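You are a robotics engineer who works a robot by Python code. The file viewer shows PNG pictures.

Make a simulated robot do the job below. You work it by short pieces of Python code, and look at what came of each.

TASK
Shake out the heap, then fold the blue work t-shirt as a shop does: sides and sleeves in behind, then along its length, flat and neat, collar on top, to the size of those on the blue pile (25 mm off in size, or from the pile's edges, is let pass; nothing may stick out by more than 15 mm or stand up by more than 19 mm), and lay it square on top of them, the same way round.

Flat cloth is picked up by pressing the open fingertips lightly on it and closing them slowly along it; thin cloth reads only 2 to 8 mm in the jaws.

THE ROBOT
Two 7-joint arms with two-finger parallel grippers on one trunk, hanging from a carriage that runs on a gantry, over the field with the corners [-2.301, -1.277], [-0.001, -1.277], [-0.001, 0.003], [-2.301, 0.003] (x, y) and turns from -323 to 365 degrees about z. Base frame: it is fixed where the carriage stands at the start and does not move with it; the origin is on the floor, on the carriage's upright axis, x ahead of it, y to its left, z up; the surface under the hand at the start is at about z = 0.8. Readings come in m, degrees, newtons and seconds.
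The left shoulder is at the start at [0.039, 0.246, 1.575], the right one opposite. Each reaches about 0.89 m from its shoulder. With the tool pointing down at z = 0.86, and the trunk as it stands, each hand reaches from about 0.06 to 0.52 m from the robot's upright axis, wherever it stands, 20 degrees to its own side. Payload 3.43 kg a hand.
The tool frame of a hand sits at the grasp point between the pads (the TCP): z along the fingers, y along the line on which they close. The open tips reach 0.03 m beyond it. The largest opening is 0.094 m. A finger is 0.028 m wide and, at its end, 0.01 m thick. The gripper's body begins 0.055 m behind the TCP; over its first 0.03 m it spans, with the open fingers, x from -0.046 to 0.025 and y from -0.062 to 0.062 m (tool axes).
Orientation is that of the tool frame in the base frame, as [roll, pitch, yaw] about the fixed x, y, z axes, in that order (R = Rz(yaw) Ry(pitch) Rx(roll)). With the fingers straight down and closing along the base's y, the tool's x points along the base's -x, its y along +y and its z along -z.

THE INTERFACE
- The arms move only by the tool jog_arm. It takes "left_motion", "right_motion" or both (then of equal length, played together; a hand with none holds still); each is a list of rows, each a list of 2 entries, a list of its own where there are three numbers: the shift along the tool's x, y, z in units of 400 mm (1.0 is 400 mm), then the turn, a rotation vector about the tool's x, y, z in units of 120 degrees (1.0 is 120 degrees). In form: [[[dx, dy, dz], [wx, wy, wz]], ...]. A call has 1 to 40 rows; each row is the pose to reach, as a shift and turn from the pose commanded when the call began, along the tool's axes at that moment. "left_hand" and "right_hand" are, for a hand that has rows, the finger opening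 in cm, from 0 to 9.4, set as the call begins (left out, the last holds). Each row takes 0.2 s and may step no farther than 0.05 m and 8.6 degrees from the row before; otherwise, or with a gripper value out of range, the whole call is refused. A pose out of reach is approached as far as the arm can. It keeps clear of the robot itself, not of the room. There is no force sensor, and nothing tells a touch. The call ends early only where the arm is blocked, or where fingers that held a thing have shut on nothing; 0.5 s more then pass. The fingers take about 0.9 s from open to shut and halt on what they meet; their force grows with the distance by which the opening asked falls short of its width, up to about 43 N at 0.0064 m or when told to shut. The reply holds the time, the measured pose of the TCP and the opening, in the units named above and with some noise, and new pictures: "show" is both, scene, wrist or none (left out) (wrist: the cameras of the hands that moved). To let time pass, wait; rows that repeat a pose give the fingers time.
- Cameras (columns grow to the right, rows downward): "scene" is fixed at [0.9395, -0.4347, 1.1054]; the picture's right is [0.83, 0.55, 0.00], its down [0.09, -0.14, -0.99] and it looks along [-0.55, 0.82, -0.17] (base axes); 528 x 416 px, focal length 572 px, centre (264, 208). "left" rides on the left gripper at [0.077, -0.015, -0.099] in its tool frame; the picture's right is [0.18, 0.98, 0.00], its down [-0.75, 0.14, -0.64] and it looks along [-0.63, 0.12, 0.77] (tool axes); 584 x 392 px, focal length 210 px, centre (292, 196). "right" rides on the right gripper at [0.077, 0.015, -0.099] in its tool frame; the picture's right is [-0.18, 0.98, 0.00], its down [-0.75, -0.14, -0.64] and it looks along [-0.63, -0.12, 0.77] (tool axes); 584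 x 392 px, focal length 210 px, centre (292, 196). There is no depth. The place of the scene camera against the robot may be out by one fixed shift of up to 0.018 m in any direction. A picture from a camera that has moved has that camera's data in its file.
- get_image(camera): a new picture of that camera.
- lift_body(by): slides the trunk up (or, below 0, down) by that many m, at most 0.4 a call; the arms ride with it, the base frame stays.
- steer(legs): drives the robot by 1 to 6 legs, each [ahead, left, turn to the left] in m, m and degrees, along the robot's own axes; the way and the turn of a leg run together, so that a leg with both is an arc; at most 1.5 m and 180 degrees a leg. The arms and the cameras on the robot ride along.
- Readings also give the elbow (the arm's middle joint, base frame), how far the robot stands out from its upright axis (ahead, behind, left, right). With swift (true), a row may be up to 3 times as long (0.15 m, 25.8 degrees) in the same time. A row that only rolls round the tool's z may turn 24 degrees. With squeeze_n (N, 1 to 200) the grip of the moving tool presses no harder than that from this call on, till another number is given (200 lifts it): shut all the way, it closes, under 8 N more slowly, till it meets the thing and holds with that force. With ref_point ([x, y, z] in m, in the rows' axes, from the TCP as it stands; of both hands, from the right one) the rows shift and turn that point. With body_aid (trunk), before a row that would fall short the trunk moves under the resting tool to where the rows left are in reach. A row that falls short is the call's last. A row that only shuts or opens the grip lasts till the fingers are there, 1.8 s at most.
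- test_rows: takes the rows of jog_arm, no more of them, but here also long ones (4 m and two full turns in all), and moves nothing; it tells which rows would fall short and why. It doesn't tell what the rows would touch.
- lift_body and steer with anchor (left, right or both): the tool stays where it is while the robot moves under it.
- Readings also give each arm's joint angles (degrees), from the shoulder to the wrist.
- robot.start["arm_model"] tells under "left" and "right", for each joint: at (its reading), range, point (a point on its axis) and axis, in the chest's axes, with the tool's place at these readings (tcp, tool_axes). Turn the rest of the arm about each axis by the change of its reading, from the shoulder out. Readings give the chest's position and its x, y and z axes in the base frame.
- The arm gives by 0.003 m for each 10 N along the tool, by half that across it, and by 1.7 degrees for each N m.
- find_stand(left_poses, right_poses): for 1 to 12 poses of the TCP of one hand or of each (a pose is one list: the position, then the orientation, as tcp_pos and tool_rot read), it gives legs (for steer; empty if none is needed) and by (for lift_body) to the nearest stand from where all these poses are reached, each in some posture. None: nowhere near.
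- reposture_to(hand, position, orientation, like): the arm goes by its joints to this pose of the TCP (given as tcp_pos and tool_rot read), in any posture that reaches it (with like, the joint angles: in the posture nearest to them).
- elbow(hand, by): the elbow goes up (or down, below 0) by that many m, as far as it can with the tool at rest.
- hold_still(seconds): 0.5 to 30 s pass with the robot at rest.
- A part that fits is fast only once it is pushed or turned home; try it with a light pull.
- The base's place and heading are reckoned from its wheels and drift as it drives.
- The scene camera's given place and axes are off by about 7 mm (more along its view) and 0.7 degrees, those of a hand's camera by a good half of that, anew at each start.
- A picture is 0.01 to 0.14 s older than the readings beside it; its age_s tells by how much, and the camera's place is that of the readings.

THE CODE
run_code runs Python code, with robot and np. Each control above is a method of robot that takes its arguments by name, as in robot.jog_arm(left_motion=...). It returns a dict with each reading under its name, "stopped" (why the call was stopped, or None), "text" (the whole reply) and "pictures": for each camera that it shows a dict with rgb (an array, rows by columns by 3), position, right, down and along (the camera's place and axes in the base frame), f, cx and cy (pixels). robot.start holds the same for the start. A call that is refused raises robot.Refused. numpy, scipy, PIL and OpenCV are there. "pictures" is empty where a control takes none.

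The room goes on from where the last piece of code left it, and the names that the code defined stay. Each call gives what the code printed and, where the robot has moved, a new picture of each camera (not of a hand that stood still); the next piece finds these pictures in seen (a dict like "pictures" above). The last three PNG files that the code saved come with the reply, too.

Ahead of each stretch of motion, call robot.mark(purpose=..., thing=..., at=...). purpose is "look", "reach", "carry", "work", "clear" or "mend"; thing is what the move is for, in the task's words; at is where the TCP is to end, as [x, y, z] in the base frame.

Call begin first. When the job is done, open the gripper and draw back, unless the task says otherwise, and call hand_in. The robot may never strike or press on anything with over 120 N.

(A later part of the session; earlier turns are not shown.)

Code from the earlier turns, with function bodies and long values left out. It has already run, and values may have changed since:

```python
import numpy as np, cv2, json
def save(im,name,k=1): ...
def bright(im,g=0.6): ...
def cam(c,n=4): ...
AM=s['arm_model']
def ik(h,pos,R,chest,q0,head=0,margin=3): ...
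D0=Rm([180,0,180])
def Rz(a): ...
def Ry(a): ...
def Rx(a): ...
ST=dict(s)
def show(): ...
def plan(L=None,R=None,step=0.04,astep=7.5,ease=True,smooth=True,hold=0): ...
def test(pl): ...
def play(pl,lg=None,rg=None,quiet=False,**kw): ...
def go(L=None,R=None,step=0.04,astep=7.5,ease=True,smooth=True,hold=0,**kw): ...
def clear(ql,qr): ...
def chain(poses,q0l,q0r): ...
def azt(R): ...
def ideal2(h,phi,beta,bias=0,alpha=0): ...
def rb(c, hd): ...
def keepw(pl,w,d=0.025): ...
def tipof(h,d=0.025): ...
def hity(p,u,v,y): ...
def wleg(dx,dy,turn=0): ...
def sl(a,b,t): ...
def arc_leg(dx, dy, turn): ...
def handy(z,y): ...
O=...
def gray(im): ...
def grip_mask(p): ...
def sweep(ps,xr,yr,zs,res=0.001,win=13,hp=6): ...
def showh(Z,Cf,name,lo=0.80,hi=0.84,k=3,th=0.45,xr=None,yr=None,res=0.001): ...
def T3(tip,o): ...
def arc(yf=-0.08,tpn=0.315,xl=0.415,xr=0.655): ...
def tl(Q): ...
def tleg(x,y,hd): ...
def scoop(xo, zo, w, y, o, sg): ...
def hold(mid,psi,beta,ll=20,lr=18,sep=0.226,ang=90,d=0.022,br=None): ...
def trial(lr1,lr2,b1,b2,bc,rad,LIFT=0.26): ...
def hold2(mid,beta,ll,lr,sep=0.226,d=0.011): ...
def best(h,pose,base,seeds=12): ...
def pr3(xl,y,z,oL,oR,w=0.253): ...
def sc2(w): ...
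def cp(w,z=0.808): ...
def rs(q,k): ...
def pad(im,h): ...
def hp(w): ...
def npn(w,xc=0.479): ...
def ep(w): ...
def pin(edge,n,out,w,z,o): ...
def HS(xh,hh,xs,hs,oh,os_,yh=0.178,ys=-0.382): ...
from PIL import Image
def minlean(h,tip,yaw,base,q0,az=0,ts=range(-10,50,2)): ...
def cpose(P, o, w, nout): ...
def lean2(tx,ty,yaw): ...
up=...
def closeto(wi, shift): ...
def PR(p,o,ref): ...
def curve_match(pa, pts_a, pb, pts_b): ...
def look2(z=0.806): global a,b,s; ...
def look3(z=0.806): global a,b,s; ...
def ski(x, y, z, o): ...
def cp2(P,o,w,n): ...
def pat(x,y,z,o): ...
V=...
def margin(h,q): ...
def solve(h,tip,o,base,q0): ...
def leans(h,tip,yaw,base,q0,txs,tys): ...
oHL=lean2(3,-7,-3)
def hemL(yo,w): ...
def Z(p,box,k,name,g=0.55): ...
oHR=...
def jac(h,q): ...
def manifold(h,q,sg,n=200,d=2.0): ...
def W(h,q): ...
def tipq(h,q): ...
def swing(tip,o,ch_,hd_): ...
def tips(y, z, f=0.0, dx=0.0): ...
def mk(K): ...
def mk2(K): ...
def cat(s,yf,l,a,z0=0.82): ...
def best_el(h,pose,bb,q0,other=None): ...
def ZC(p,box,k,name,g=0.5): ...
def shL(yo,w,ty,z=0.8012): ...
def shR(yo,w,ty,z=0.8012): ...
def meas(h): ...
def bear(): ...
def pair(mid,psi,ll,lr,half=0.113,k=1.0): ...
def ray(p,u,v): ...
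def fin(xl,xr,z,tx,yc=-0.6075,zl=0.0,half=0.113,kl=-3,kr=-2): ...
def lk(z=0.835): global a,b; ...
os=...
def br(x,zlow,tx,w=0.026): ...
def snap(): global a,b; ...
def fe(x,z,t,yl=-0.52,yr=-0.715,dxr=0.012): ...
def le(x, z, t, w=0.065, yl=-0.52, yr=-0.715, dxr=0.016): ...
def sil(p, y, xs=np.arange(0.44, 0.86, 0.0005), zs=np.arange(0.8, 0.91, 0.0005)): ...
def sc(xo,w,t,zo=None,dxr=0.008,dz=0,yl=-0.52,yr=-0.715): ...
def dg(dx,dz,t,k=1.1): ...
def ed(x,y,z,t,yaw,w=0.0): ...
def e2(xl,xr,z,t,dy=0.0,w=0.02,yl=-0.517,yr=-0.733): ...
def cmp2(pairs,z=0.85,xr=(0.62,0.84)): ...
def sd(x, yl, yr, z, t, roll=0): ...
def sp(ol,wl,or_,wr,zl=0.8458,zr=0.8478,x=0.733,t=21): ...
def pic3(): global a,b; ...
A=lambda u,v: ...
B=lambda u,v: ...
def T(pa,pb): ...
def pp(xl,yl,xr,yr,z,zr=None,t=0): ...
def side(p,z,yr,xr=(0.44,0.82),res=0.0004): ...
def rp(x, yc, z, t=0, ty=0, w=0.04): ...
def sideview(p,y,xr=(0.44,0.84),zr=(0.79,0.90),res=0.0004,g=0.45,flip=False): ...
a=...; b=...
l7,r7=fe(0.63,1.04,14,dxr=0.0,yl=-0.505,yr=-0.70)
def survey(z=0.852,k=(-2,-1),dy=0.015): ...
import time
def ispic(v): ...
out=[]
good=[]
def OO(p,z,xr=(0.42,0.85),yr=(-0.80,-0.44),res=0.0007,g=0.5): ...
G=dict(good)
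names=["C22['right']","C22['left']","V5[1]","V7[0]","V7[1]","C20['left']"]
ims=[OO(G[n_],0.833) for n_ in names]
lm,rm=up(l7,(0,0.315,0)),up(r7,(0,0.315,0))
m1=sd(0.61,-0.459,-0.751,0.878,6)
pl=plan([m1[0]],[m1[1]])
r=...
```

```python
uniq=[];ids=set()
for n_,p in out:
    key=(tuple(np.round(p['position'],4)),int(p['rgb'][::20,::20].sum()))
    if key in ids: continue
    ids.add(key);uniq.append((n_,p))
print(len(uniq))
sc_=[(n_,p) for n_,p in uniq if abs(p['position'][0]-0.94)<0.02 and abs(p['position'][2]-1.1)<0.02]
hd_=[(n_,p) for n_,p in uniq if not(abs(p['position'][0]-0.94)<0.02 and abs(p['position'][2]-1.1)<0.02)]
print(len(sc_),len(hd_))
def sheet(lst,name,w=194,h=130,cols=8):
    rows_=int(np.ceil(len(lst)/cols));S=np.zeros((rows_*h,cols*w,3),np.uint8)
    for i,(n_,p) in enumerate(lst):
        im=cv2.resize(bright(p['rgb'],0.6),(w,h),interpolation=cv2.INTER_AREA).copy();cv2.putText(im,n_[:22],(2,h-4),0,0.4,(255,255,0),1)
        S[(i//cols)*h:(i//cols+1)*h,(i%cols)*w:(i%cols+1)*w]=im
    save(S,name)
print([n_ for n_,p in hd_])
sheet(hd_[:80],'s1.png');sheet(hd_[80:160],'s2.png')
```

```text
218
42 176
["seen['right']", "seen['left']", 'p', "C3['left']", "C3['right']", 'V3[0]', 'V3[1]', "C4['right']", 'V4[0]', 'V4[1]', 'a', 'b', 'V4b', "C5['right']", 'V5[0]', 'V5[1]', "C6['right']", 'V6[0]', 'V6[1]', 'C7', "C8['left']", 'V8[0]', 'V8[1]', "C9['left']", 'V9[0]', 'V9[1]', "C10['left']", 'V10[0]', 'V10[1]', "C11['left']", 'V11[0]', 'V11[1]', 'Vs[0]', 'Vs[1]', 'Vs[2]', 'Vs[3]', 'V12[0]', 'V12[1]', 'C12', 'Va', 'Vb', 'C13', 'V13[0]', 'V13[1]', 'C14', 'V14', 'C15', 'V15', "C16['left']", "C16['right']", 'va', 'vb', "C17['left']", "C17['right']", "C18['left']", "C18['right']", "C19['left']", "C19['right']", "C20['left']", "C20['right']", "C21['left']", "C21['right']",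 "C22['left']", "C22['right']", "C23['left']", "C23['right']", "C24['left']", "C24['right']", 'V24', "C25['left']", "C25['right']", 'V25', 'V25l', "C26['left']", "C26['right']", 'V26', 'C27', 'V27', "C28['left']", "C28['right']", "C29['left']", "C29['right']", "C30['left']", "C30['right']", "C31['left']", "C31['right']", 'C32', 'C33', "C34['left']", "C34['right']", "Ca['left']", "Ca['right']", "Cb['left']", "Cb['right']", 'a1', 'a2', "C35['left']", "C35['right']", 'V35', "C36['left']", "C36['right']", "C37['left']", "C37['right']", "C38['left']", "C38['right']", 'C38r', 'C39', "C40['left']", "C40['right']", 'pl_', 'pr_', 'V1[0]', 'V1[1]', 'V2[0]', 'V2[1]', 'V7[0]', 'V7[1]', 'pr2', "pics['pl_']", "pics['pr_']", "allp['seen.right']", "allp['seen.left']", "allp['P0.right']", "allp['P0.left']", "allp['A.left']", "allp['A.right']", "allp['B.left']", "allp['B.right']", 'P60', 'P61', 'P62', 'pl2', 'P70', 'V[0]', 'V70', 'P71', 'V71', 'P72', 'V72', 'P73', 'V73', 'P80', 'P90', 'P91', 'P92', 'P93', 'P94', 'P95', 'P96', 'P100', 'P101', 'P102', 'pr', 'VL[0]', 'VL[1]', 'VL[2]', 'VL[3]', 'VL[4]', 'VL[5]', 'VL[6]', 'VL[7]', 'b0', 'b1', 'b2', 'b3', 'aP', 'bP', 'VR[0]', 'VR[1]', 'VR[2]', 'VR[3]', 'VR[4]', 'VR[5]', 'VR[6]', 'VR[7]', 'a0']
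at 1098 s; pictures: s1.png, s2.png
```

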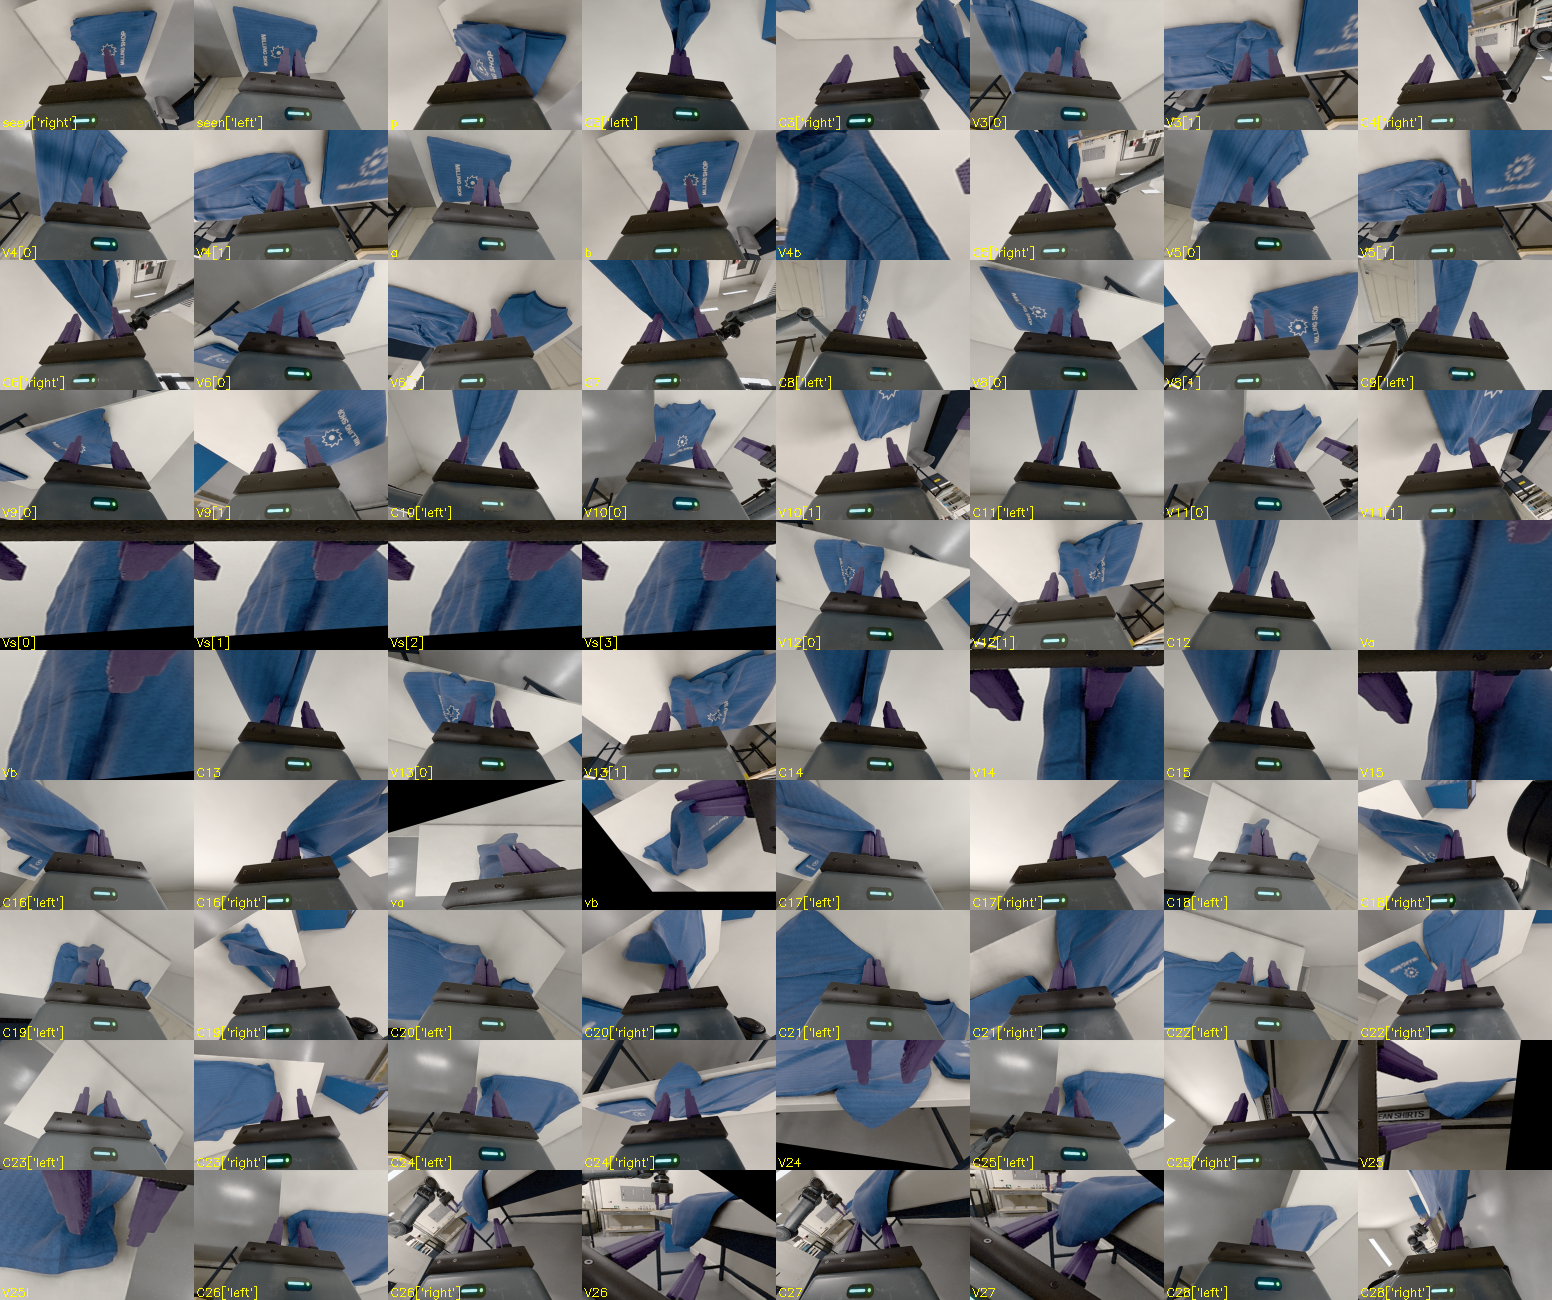

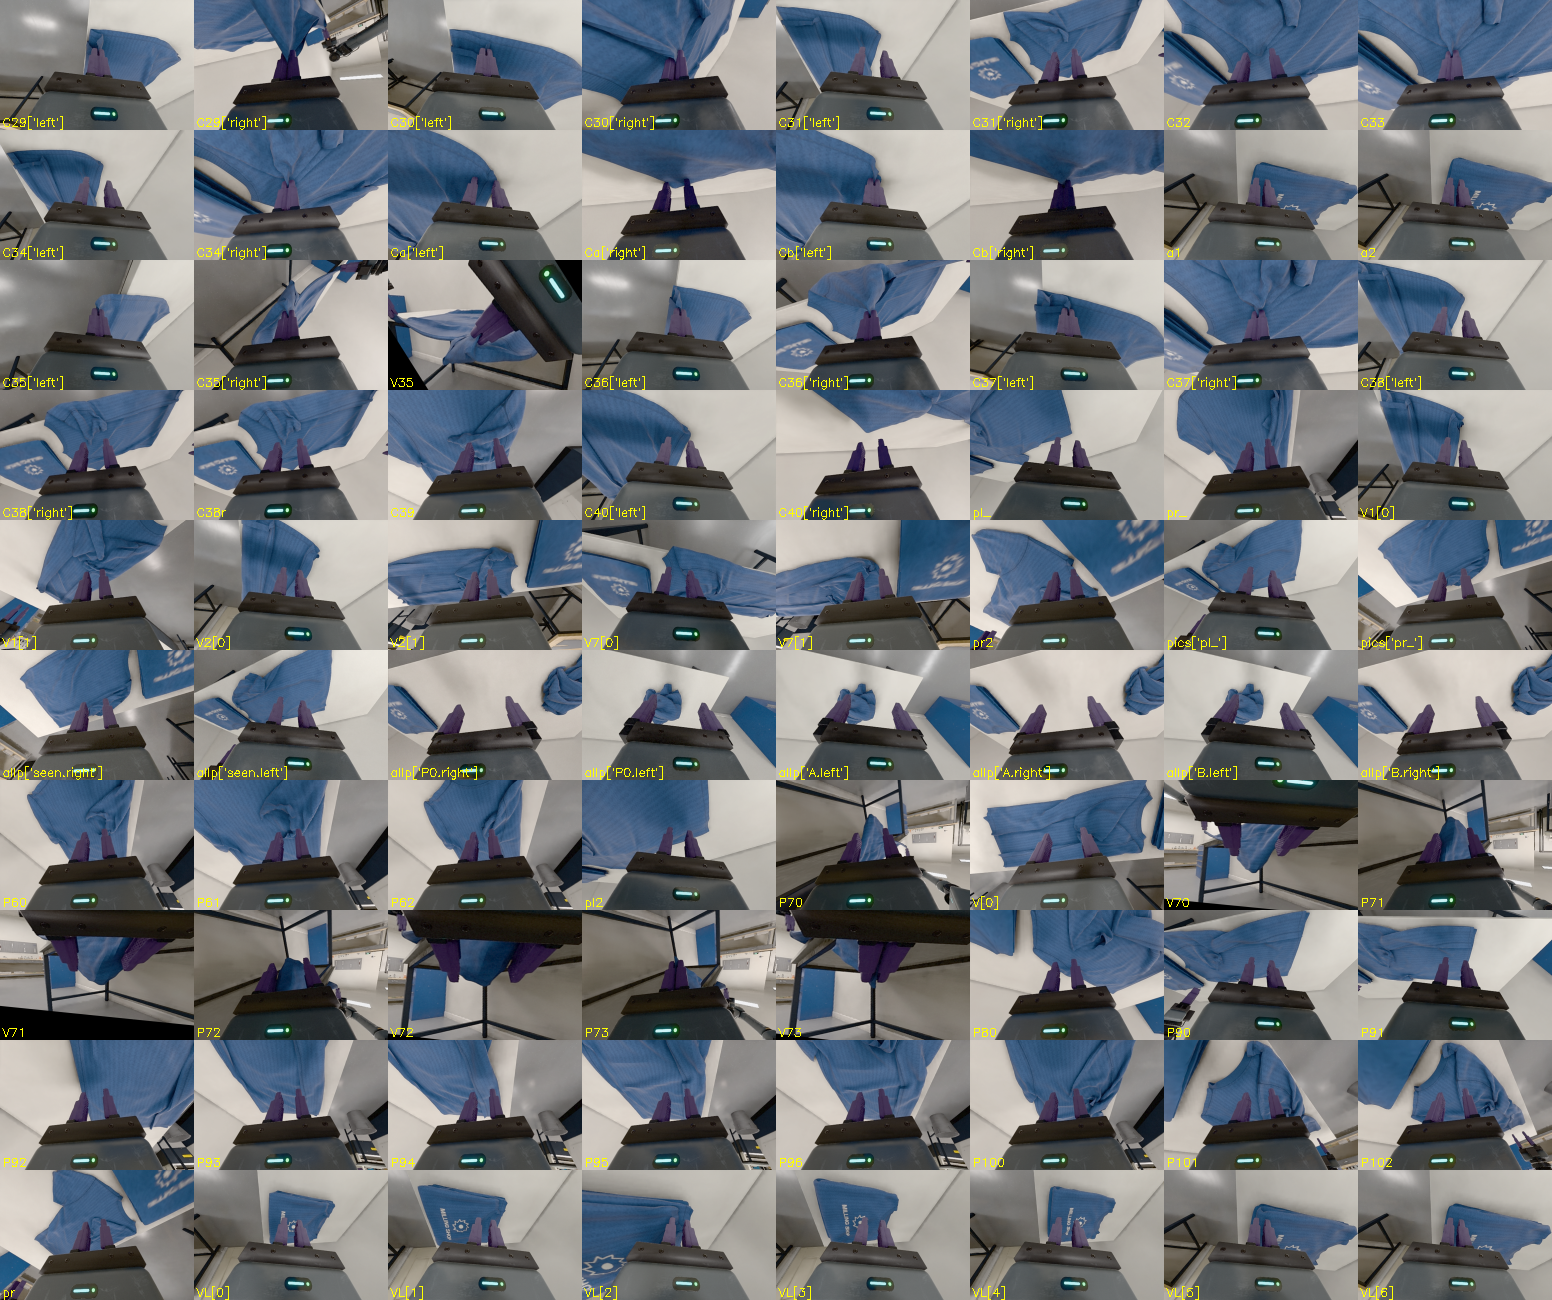

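```python
U=dict(uniq)
print(U['V[0]']['position'],U['V[0]']['along'],len(V))
O(U['V[0]'],'v0.png',xr=(0.38,0.85),yr=(-0.5,0.35),res=0.0007,z=0.81,g=0.5)
sheet(hd_[160:],'s3.png',w=292,h=196,cols=5)
Z(U['V[0]'],(20,10,584,250),2,'v1.png',0.5)
```

```text
[ 0.606 -0.153  1.11 ] [-0.269  0.094 -0.959] 1
at 1098 s; pictures: v0.png, s3.png, v1.png
```

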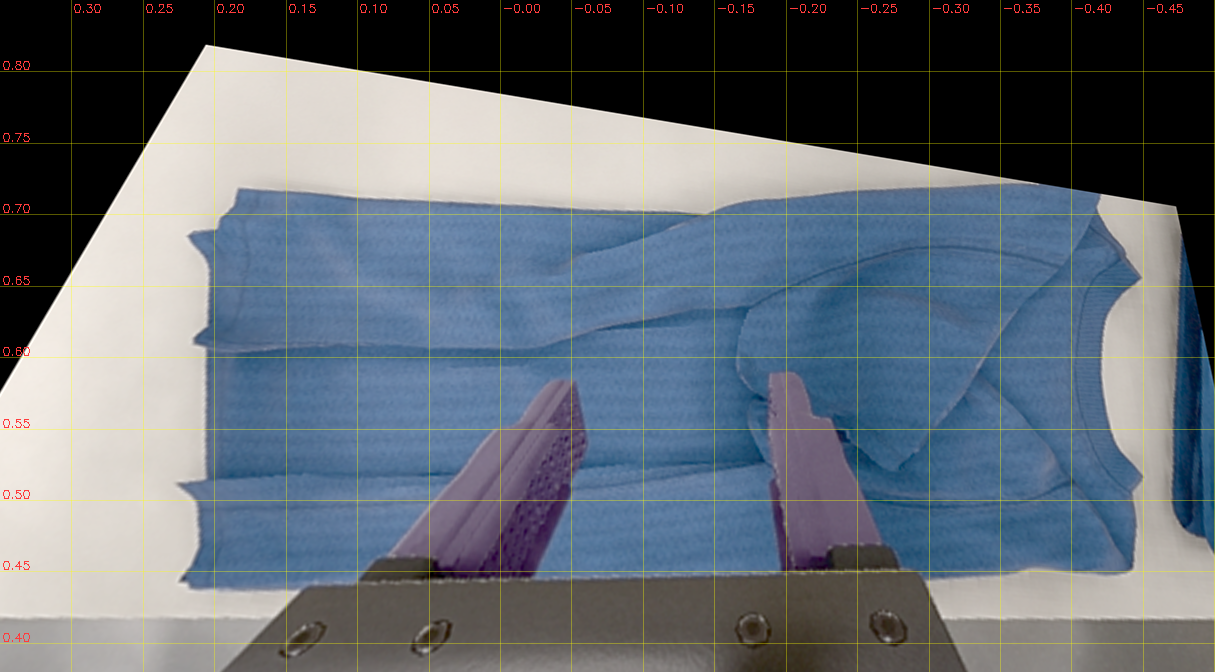

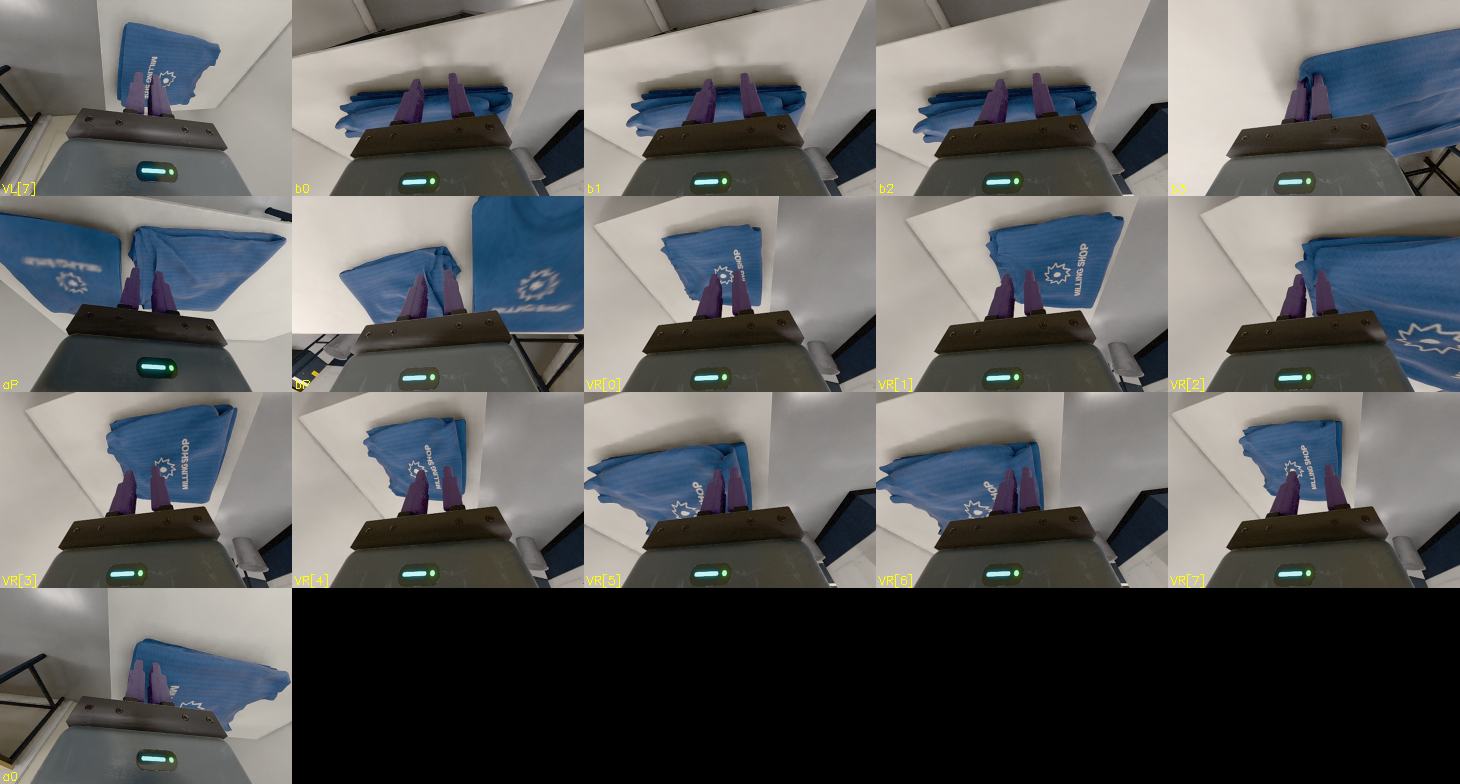

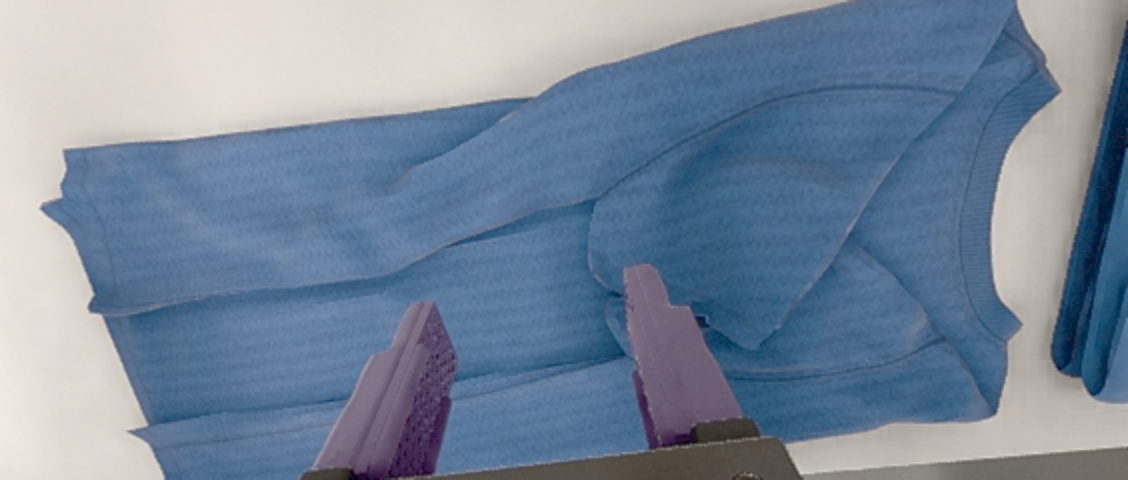

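```python
def SO(h,psi,pitch,roll):
    return Rz(psi)@Ry(-pitch)@Rx(-roll if h=='left' else roll)@Rz(180)@D0
def SPI(h,Pin,w,psi,pitch,roll):
    # pose by the low corner of the inner finger's inner face
    o=SO(h,psi,pitch,roll);nout=Rz(psi)@np.array([0,1. if h=='left' else -1.,0]);n=o[:,1]*np.sign(o[:,1]@nout)
    c=-np.sign(o[2,0]) if abs(o[2,0])>1e-3 else 0
    return T3(np.array(Pin,float)+n*w/2-c*o[:,0]*0.014,o)
def HP(mid,psi,pitch,half=0.112,rl=0,rr=0,pr=None):
    v=Rz(psi)@np.array([0,1.,0]);mid=np.array(mid,float)
    return T3(mid+v*half,SO('left',psi,pitch,rl)),T3(mid-v*half,SO('right',psi,pitch if pr is None else pr,rr))
print(AM['left']['range'],AM['right']['range']);print(np.round(AM['left']['point'],3))
print('oHL',oHL.round(2),'oHR',oHR.round(2))
B0=(-0.002,-0.6156,0,1.175)
PL,PR_=(0.730,-0.498,0.8475),(0.730,-0.716,0.8475)
seq=[(SPI('left',PL,0.048,0,22,18),SPI('right',PR_,0.056,0,22,18),B0),
 (SPI('left',PL,0.011,0,22,18),SPI('right',PR_,0.011,0,22,18),B0),
 (*HP((0.70,-0.607,0.95),0,35,rl=10,rr=10),B0),
 (*HP((0.60,-0.607,1.07),0,50,rl=5,rr=5),B0),
 (*HP((0.56,-0.607,1.17),0,60),B0),
 (*HP((0.58,-0.45,1.17),30,58),(-0.002,-0.6156,15,1.175)),
 (*HP((0.58,-0.25,1.17),60,55),(-0.002,-0.5,25,1.175)),
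 (*HP((0.578,-0.07,1.15),90,50),(-0.002,-0.30,35,1.175)),
 (*HP((0.578,0.05,1.0),90,40),(-0.002,-0.2,35,1.175)),
 (*HP((0.578,0.19,0.815),90,22),(-0.002,-0.03,35,1.175)),
 (*HP((0.578,0.21,0.812),90,0),(-0.002,-0.0,35,1.175)),
 (*HP((0.578,0.21,0.812),90,-20),(-0.002,-0.0,35,1.175)),
 (*HP((0.578,-0.36,0.812),90,65),(-0.002,-0.6,35,1.175)),
]
chain(seq,ST['left_joint angles'],ST['right_joint angles'])
```

```text
[[-66.0, 170.0], [-23.0, 147.0], [-147.0, 147.0], [2.0, 144.0], [-84.0, 84.0], [-115.0, 115.0], [-172.0, 172.0]] [[-66.0, 170.0], [-23.0, 147.0], [-147.0, 147.0], [2.0, 144.0], [-84.0, 84.0], [-115.0, 115.0], [-172.0, 172.0]]
[[ 0.04   0.173  0.   ]
 [ 0.04   0.246  0.   ]
 [ 0.052  0.251 -0.101]
 [ 0.11   0.269 -0.332]
 [ 0.387  0.332 -0.323]
 [ 0.459  0.359 -0.312]
 [ 0.459  0.359 -0.366]]
oHL [[-1.    0.06  0.05]
 [ 0.05  0.99 -0.12]
 [-0.06 -0.12 -0.99]] oHR [[ 0.99 -0.01  0.15]
 [ 0.01 -0.99 -0.14]
 [ 0.15  0.14 -0.98]]
L [  96.   16. -126.   52.  -35.   23.  -41.] 0 0 [ 0.37 -0.3   1.19] | R [  96.   15. -125.   52.  -35.   22.  -41.] 0 0 [ 0.37 -0.92  1.19] | clr 0.227
L [  97.   15. -125.   53.  -36.   22.  -40.] 0 0 [ 0.37 -0.31  1.2 ] | R [  97.   13. -125.   52.  -36.   21.  -39.] 0 0 [ 0.37 -0.91  1.2 ] | clr 0.188
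L [ 111.   25. -121.   85.  -43.   -5.  -32.] 0 0 [ 0.34 -0.25  1.27] | R [ 110.   23. -120.   84.  -44.   -5.  -30.] 0 0 [ 0.35 -0.97  1.27] | clr 0.154
L [ 128.   33. -117.  116.  -58.  -23.  -12.] 0 0 [ 0.28 -0.21  1.35] | R [ 126.   30. -115.  115.  -60.  -23.  -10.] 0 0 [ 0.29 -1.01  1.35] | clr 0.134
L [ 140.   29. -113.  124.  -71.  -22.    2.] 0 0 [ 0.25 -0.23  1.41] | R [ 139.   26. -111.  122.  -73.  -22.    4.] 0 0 [ 0.25 -0.99  1.41] | clr 0.114
L [ 140.   16. -114.  113.  -81.  -15.   17.] 0 0 [ 0.17 -0.25  1.42] | R [ 133.   35. -114.  110.  -50.  -17.  -30.] 0 0 [ 0.36 -0.95  1.37] | clr 0.114
L [ 147.   -9. -125.   94.  -81.   10.   30.] 0 0 [ 0.14 -0.25  1.44] | R [ 127.   38. -117.   92.  -33.    7.  -60.] 0 0 [ 0.43 -0.78  1.34] | clr 0.114
L [ 146.  -20. -117.   81.  -81.   27.   45.] 37 19 [ 0.12 -0.09  1.42] | R [ 127.   42. -125.   76.  -29.   39.  -84.] 0 0 [ 0.48 -0.52  1.32] | clr 0.166
L [ 125.  -20. -119.   78.  -81.   17.   51.] 22 11 [0.18 0.06 1.34] | R [ 115.   35. -130.   74.  -26.   32.  -86.] 0 0 [ 0.5  -0.37  1.28] | clr 0.135
L [  94.  -20. -114.   61.  -81.    0.   46.] 9 4 [0.22 0.25 1.18] | R [ 101.   23. -138.   61.  -28.   31.  -89.] 0 0 [ 0.5  -0.12  1.21] | clr 0.083
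L [  92.  -12. -108.   59.  -75.   10.   37.] 0 0 [0.21 0.33 1.17] | R [  90.   -0. -144.   23.  -62.   48. -109.] 1 0 [0.44 0.03 1.15] | clr 0.01
L [  87.   -2. -102.   59.  -69.   21.   29.] 0 0 [0.19 0.38 1.15] | R [  89.   -6. -144.   22.  -74.   38. -114.] 28 11 [0.42 0.06 1.14] | clr 0.025
L [  93.  -20. -123.   72.  -81.  -23.   51.] 49 31 [ 0.22 -0.31  1.17] | R [  64.   44.  -88.   65.  -12.   28. -117.] 0 0 [ 0.49 -0.82  1.06] | clr 0.161
at 1098 s; pictures: none, as the robot has not moved
```

```python
QL0=np.array([110,5,-118,80,-60,0,20.]);QR0=np.array([110,25,-125,70,-40,20,-70.])
def ikm(h,pose,base,q0,m=7):
    bx,by,hd_,cz_=base
    q,e,an=ik(h,*pose,np.array([bx,by,cz_]),q0,hd_,margin=m);return q,e+2*an
def fmap(pp_,cz_=1.175,hds=range(10,71,10),dys=np.arange(0.05,0.56,0.05),bx=-0.002):
    ym=(pp_[0][0][1]+pp_[0][1][1,2]*0.03+pp_[1][0][1]+pp_[1][1][1,2]*0.03)/2
    print('      '+' '.join(f'{d:4.2f}' for d in dys))
    for hd_ in hds:
        s=''
        for d in dys:
            ql,el_=ikm('left',pp_[0],(bx,ym-d,hd_,cz_),QL0);qr,er_=ikm('right',pp_[1],(bx,ym-d,hd_,cz_),QR0)
            c=('l' if el_>1.5 or ql[3]<32 else '')+('r' if er_>1.5 or qr[3]<32 else '')
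            if not c: c=f'{clear(ql,qr)*100:.0f}'
            s+=f'{c:>4} '
        print(f'{hd_:4d}  '+s)
t0=time.time()
for nm,pp_ in [('hang 45',HP((0.578,-0.07,1.13),90,45)),('low 22',HP((0.578,0.19,0.815),90,22)),('low 0',HP((0.578,0.21,0.812),90,0)),('low 60',HP((0.578,-0.36,0.82),90,60))]:
    print(nm);fmap(pp_)
print(time.time()-t0)
```

```text
hang 45
      0.05 0.10 0.15 0.20 0.25 0.30 0.35 0.40 0.45 0.50 0.55
  10     l    l    l    l   lr   lr   lr   lr   lr   lr   lr 
  20     l    l    l    l    l    l   lr   lr   lr   lr   lr 
  30     l    l    l    l    l    l    l   lr   lr   lr   lr 
  40     l    l    l    l    l    l    l    l   lr   lr   lr 
  50     l    l    l    l    l    l    l    l    l    l   lr 
  60     l    l    l    l    l    l    l    l    l    l    l 
  70     l    l    l    l    l    l    l    l    l    l    l 
low 22
      0.05 0.10 0.15 0.20 0.25 0.30 0.35 0.40 0.45 0.50 0.55
  10     l   -0    r    r    r    r    r    r    r    r    r 
  20     l    l    l    1    r    r    r    r    r    r    r 
  30     l    l    l    l    l    r    r    r    r    r    r 
  40     l    l    l    l    l    l    l   lr    r   lr   lr 
  50     l    l    l    l    l    l    l    l   lr   lr   lr 
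  60     l    l    l    l    l    l    l    l    l   lr   lr 
  70     l    l    l    l    l    l    l    l    l    l   lr 
low 0
      0.05 0.10 0.15 0.20 0.25 0.30 0.35 0.40 0.45 0.50 0.55
  10     r    r    r    r    r    r    r    r    r    r    r 
  20     2    r    r    r    r    r    r    r    r    r    r 
  30     l    l    3    r    r    r    r    r    r    r   lr 
  40     l    l    l    l    r    r    r    r   lr   lr   lr 
  50     l    l    l    l    l   lr   lr   lr   lr   lr   lr 
  60     l    l    l    l    l    l    l   lr   lr   lr   lr 
  70     l    l    l    l    l    l    l    l   lr   lr   lr 
low 60
      0.05 0.10 0.15 0.20 0.25 0.30 0.35 0.40 0.45 0.50 0.55
  10     l    l    l   lr   lr   lr   lr   lr   lr   lr   lr 
  20     l    l    l    l    l   lr   lr   lr   lr   lr   lr 
  30     l    l    l    l    l    l    l   lr   lr   lr   lr 
  40     l    l    l    l    l    l    l    l    r   lr   lr 
  50     l    l    l    l    l    l    l    l    l   lr   lr 
  60     l    l    l    l    l    l    l    l    l    l    l 
  70     l    l    l    l    l    l    l    l    l    l    l 
20.961809158325195
at 1098 s; pictures: none, as the robot has not moved
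```

```python
def HQ(mid,psi,pl_,pr_,rl=0,rr=0,half=0.112):
    v=Rz(psi)@np.array([0,1.,0]);mid=np.array(mid,float)
    return T3(mid+v*half,SO('left',psi,pl_,rl)),T3(mid-v*half,SO('right',psi,pr_,rr))
def okp(pp_,base,m=6):
    ql,el_=ikm('left',pp_[0],base,QL0,m);qr,er_=ikm('right',pp_[1],base,QR0,m)
    c=('l' if el_>1.5 or ql[3]<32 else '')+('r' if er_>1.5 or qr[3]<32 else '')
    return c or f'{clear(ql,qr)*100:.0f}'
path=[((0.578,-0.11,1.12),5,20),((0.578,-0.02,1.02),5,20),((0.578,0.07,0.92),5,20),((0.578,0.17,0.815),5,20)]
t0=time.time()
for cz_ in(1.175,1.27):
  for hd_ in(10,20,30):
    for by_ in(-0.16,-0.08,0.0):
        print(cz_,hd_,by_,[[okp(HQ(m_,90,pl_,pr_,rl,rr),(-0.002,by_,hd_,cz_)) for m_,pl_,pr_ in path] for rl,rr in((0,-10),(15,-10),(20,-20))])
print(time.time()-t0)
```

```text
1.175 10 -0.16 [['2', '4', 'r', 'r'], ['6', '8', 'r', 'r'], ['6', '8', '8', 'r']]
1.175 10 -0.08 [['l', '4', '5', 'r'], ['5', '8', '9', 'r'], ['6', '8', '9', 'r']]
1.175 10 0.0 [['l', '4', '5', '4'], ['l', '8', '10', '8'], ['l', '8', '9', '9']]
1.175 20 -0.16 [['l', '5', '5', 'r'], ['8', '10', '10', 'r'], ['8', '9', '9', 'r']]
1.175 20 -0.08 [['l', '5', '6', '5'], ['l', '10', '11', '10'], ['l', '9', '10', '9']]
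1.175 20 0.0 [['l', 'l', '6', '6'], ['l', 'l', '11', '11'], ['l', '9', '10', '10']]
1.175 30 -0.16 [['l', '6', '6', 'r'], ['l', '11', '11', 'r'], ['9', '10', '10', '9']]
1.175 30 -0.08 [['l', 'l', '7', '7'], ['l', '11', '12', '12'], ['l', '10', '10', '10']]
1.175 30 0.0 [['l', 'l', 'l', '7'], ['l', 'l', '12', '12'], ['l', 'l', '10', '10']]
1.27 10 -0.16 [['4', '5', 'r', 'r'], ['8', '9', 'r', 'r'], ['8', '9', 'r', 'r']]
1.27 10 -0.08 [['4', '5', '5', 'r'], ['8', '10', '9', 'r'], ['8', '9', '9', 'r']]
1.27 10 0.0 [['l', '5', '5', 'r'], ['l', '9', '9', 'r'], ['l', '10', '10', '8']]
1.27 20 -0.16 [['5', '6', '5', 'r'], ['10', '11', '10', 'r'], ['9', '10', '10', 'r']]
1.27 20 -0.08 [['l', '6', '6', 'r'], ['l', '11', '12', 'r'], ['l', '10', '10', 'r']]
1.27 20 0.0 [['l', 'l', '7', '6'], ['l', 'l', '12', '10'], ['l', 'l', '10', '10']]
1.27 30 -0.16 [['l', '7', '7', 'r'], ['l', '12', '12', 'r'], ['10', '10', '10', 'r']]
1.27 30 -0.08 [['l', 'l', '7', '6'], ['l', '12', '12', '12'], ['l', '10', '10', '10']]
1.27 30 0.0 [['l', 'l', 'l', '7'], ['l', 'l', '12', '12'], ['l', 'l', '10', '10']]
17.26765465736389
at 1098 s; pictures: none, as the robot has not moved
```

```python
PL,PR_=np.array((0.730,-0.498,0.8475)),np.array((0.730,-0.716,0.8475))
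g0=(SPI('left',PL+[0,0,0.03],0.052,0,22,18),SPI('right',PR_+[0,0,0.03],0.062,0,22,18))
gm=(up(SPI('left',PL+[-0.06,0,0.04],0.052,0,14,9),(0,0.006,0)),up(SPI('right',PR_+[-0.06,0,0.04],0.062,0,14,9),(0,-0.003,0)))
pl=plan([gm[0],g0[0]],[gm[1],g0[1]],step=0.03);r=test(pl)
if 'every row' in r['text']:
    robot.mark(purpose='mend',thing='blue work t-shirt (folded too wide: take it back to the table)',at=list(g0[0][0]))
    r=play(pl,lg=5.2,rg=6.2);snap();bear()
    print(a['position'],b['position'])
    save(np.hstack([side(a,0.84,(-0.54,-0.42),xr=(0.64,0.83),res=0.00025),side(b,0.84,(-0.80,-0.68),xr=(0.64,0.83),res=0.00025)]),'s.png')
    ZC(a,(190,40,400,240),3,'z1.png');ZC(b,(190,40,400,240),3,'z2.png')
    im=np.hstack([np.array(Image.open('z1.png')),np.array(Image.open('z2.png'))]);os.remove('z1.png');os.remove('z2.png');save(im,'p.png')
```

```text
6 rows: every row is in reach
left [0.7345, -0.4642, 0.9023] err [-0.8 -0.2  0.6] 0.1 grip 0.0528 q [98.9, 17.5, -123.4, 54.0, -38.6, 22.6, -42.5] elb [0.368, -0.292, 1.209]
right [0.7364, -0.7547, 0.9009] err [0.5 0.1 0.6] 0.3 grip 0.0616 q [98.5, 15.6, -123.5, 52.4, -38.7, 23.0, -41.9] elb [0.37, -0.928, 1.207]
chest [-0.0021, -0.615, 1.175] base [-0.0022, -0.6156, -0.1] t 1099.4
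left rot err [-0.   0.  -0.1] tips [array([ 0.748, -0.448,  0.868]), array([ 0.742, -0.499,  0.883])]
right rot err [-0.09  0.2   0.16] tips [array([ 0.743, -0.716,  0.883]), array([ 0.751, -0.775,  0.866])]
[ 0.774 -0.419  1.016] [ 0.778 -0.8    1.013]
at 1099 s; pictures: scene, right, left, s.png, p.png
```

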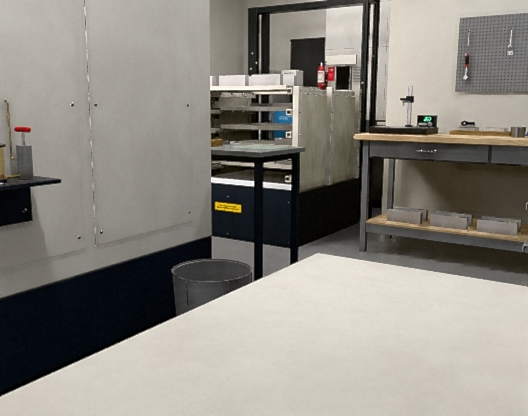

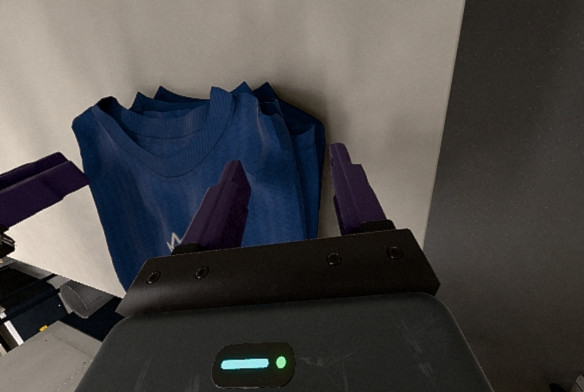

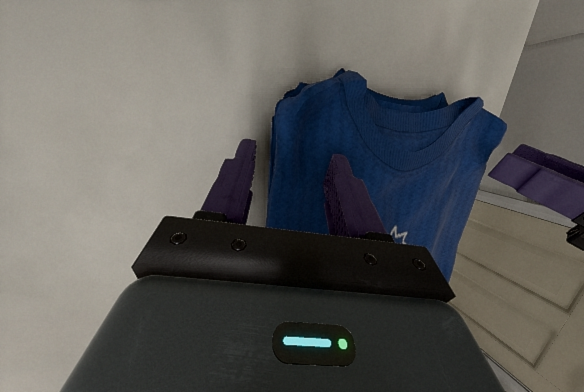

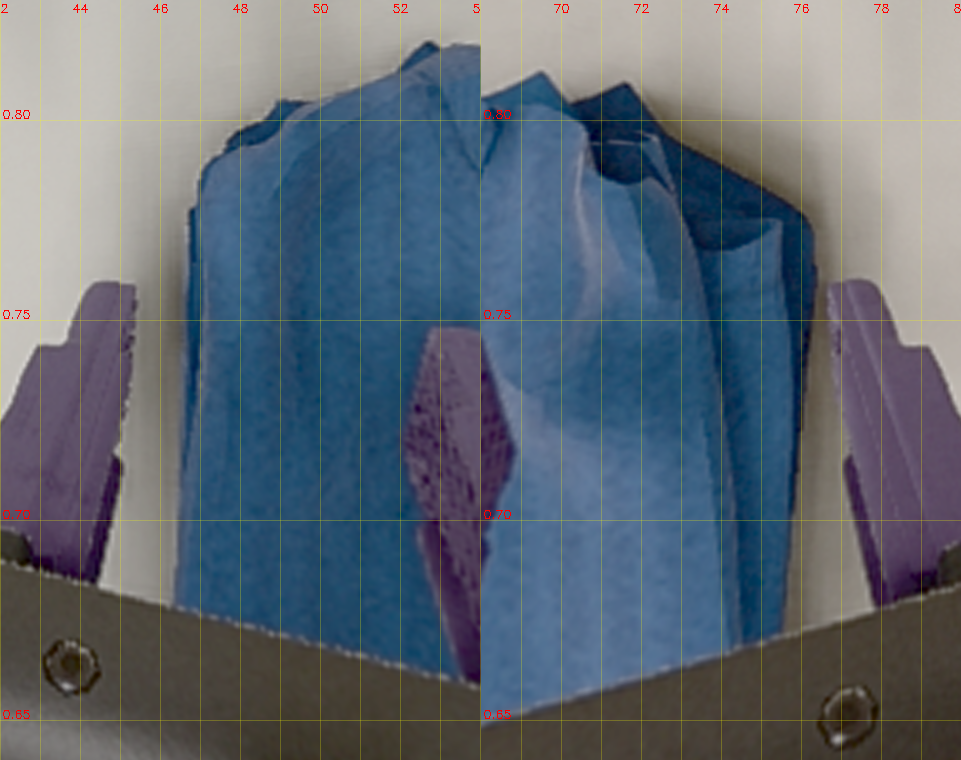

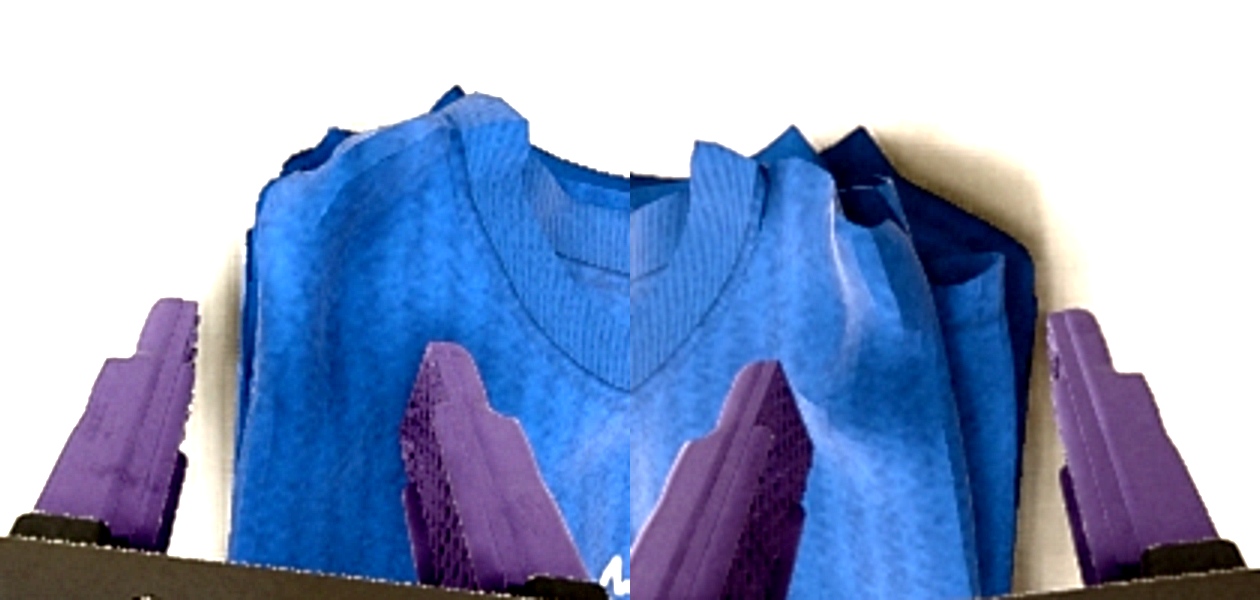

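```python
PL,PR_=np.array((0.729,-0.499,0.8475)),np.array((0.727,-0.718,0.8485))
def gp(wl,wr,d=(0,0,0)): return SPI('left',PL+d,wl,0,22,18),SPI('right',PR_+d,wr,0,22,18)
g=gp(0.046,0.054);r=go([g[0]],[g[1]],step=0.012,lg=4.6,rg=5.4,quiet=True);bear()
def pic4(box=(200,70,390,240),k=3):
    global a,b
    a=cam('left',3);b=cam('right',3);ZC(a,box,k,'z1.png');ZC(b,(584-box[2],box[1],584-box[0],box[3]),k,'z2.png')
    im=np.hstack([np.array(Image.open('z1.png')),np.array(Image.open('z2.png'))]);os.remove('z1.png');os.remove('z2.png');return im
i0=pic4()
for wl,wr in((0.036,0.042),(0.027,0.031)):
    g=gp(wl,wr);r=go([g[0]],[g[1]],step=0.003,ease=False,lg=wl*100,rg=wr*100,quiet=True)
show();bear();save(np.vstack([i0,pic4()]),'p.png')
```

```text
left rot err [-0.  -0.1 -0.1] tips [array([ 0.747, -0.455,  0.841]), array([ 0.742, -0.499,  0.854])]
right rot err [ 0.19 -0.3   0.08] tips [array([ 0.741, -0.718,  0.855]), array([ 0.747, -0.769,  0.84 ])]
left [0.7322, -0.4763, 0.8757] err [-0.7  0.6  0.4] 0.3 grip 0.0271 q [96.0, 16.3, -122.9, 53.1, -37.0, 20.7, -42.3] elb [0.371, -0.2991, 1.193]
right [0.7318, -0.7426, 0.8764] err [ 0.7 -0.6  0.6] 0.2 grip 0.0288 q [95.9, 15.0, -122.9, 52.6, -37.3, 20.6, -41.5] elb [0.372, -0.923, 1.193]
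chest [-0.0018, -0.6148, 1.175] base [-0.0022, -0.6156, -0.1] t 1102.8
left rot err [-0.19 -0.1  -0.18] tips [array([ 0.745, -0.473,  0.845]), array([ 0.741, -0.499,  0.853])]
right rot err [0.09 0.1  0.14] tips [array([ 0.741, -0.72 ,  0.854]), array([ 0.744, -0.747,  0.846])]
at 1103 s; pictures: scene, right, left, p.png
```

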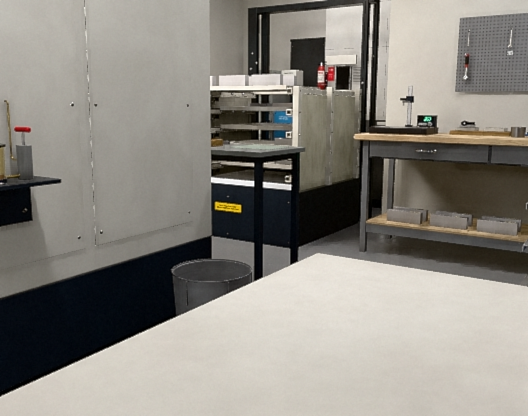

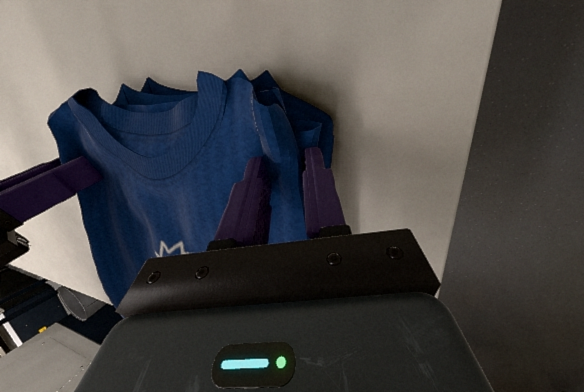

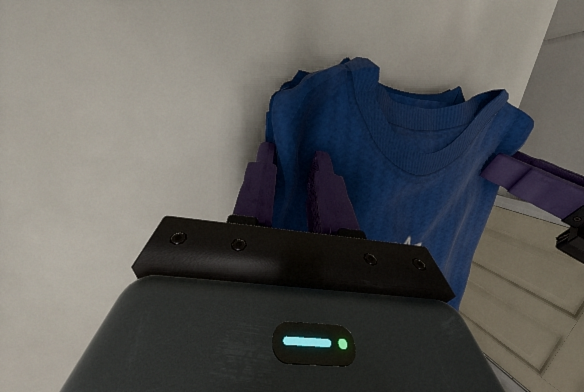

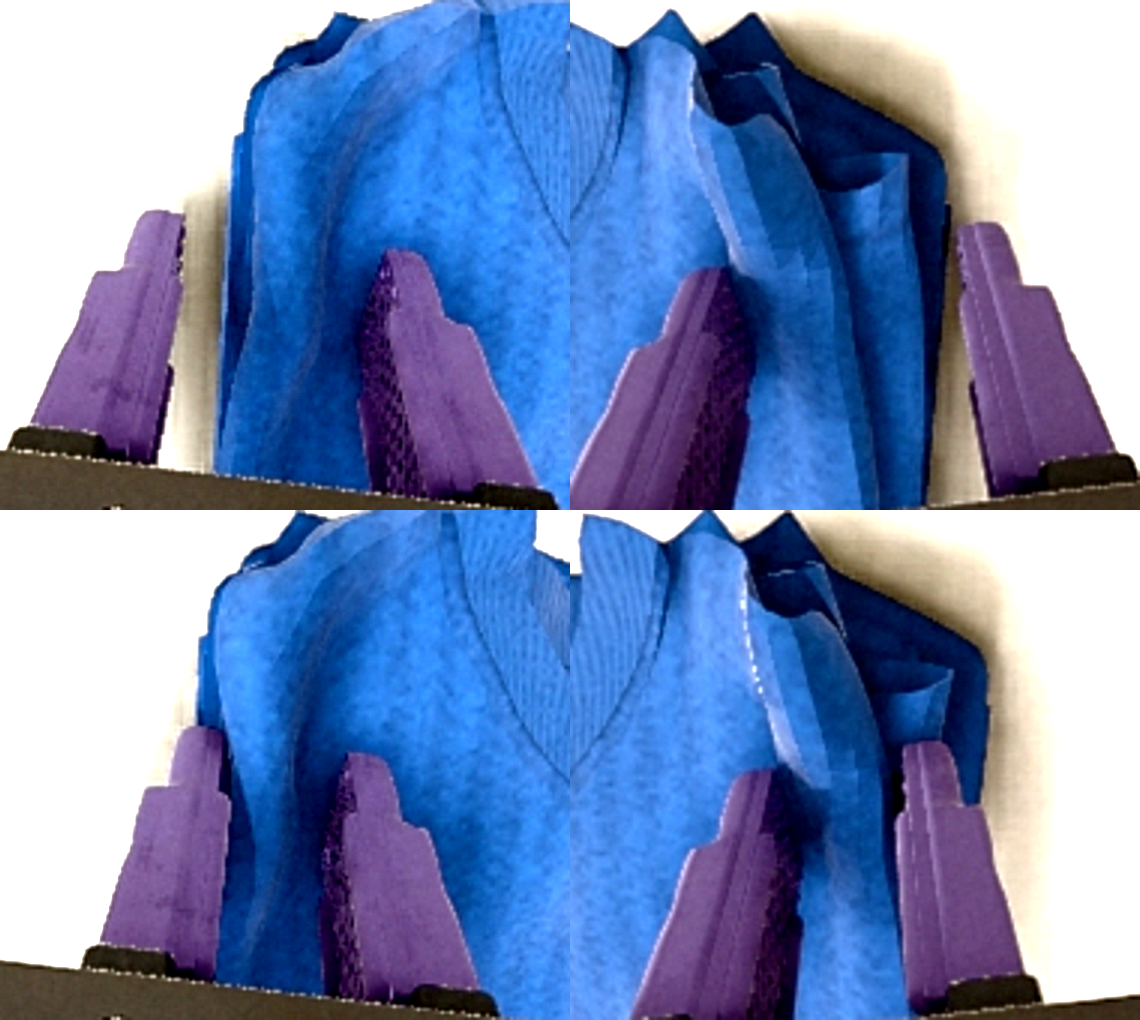

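```python
PL[2]-=0.001;PR_[2]-=0.002
for wl,wr in((0.019,0.021),):
    g=gp(wl,wr);r=go([g[0]],[g[1]],step=0.003,ease=False,lg=wl*100,rg=wr*100,quiet=True)
bear();i0=pic4(box=(230,90,360,220),k=4)
save(i0,'p.png')
```

```text
left rot err [-0.19 -0.1  -0.08] tips [array([ 0.744, -0.481,  0.848]), array([ 0.742, -0.497,  0.853])]
right rot err [ 0.  -0.   0.1] tips [array([ 0.741, -0.718,  0.854]), array([ 0.743, -0.739,  0.847])]
at 1104 s; pictures: scene, right, left, p.png
```

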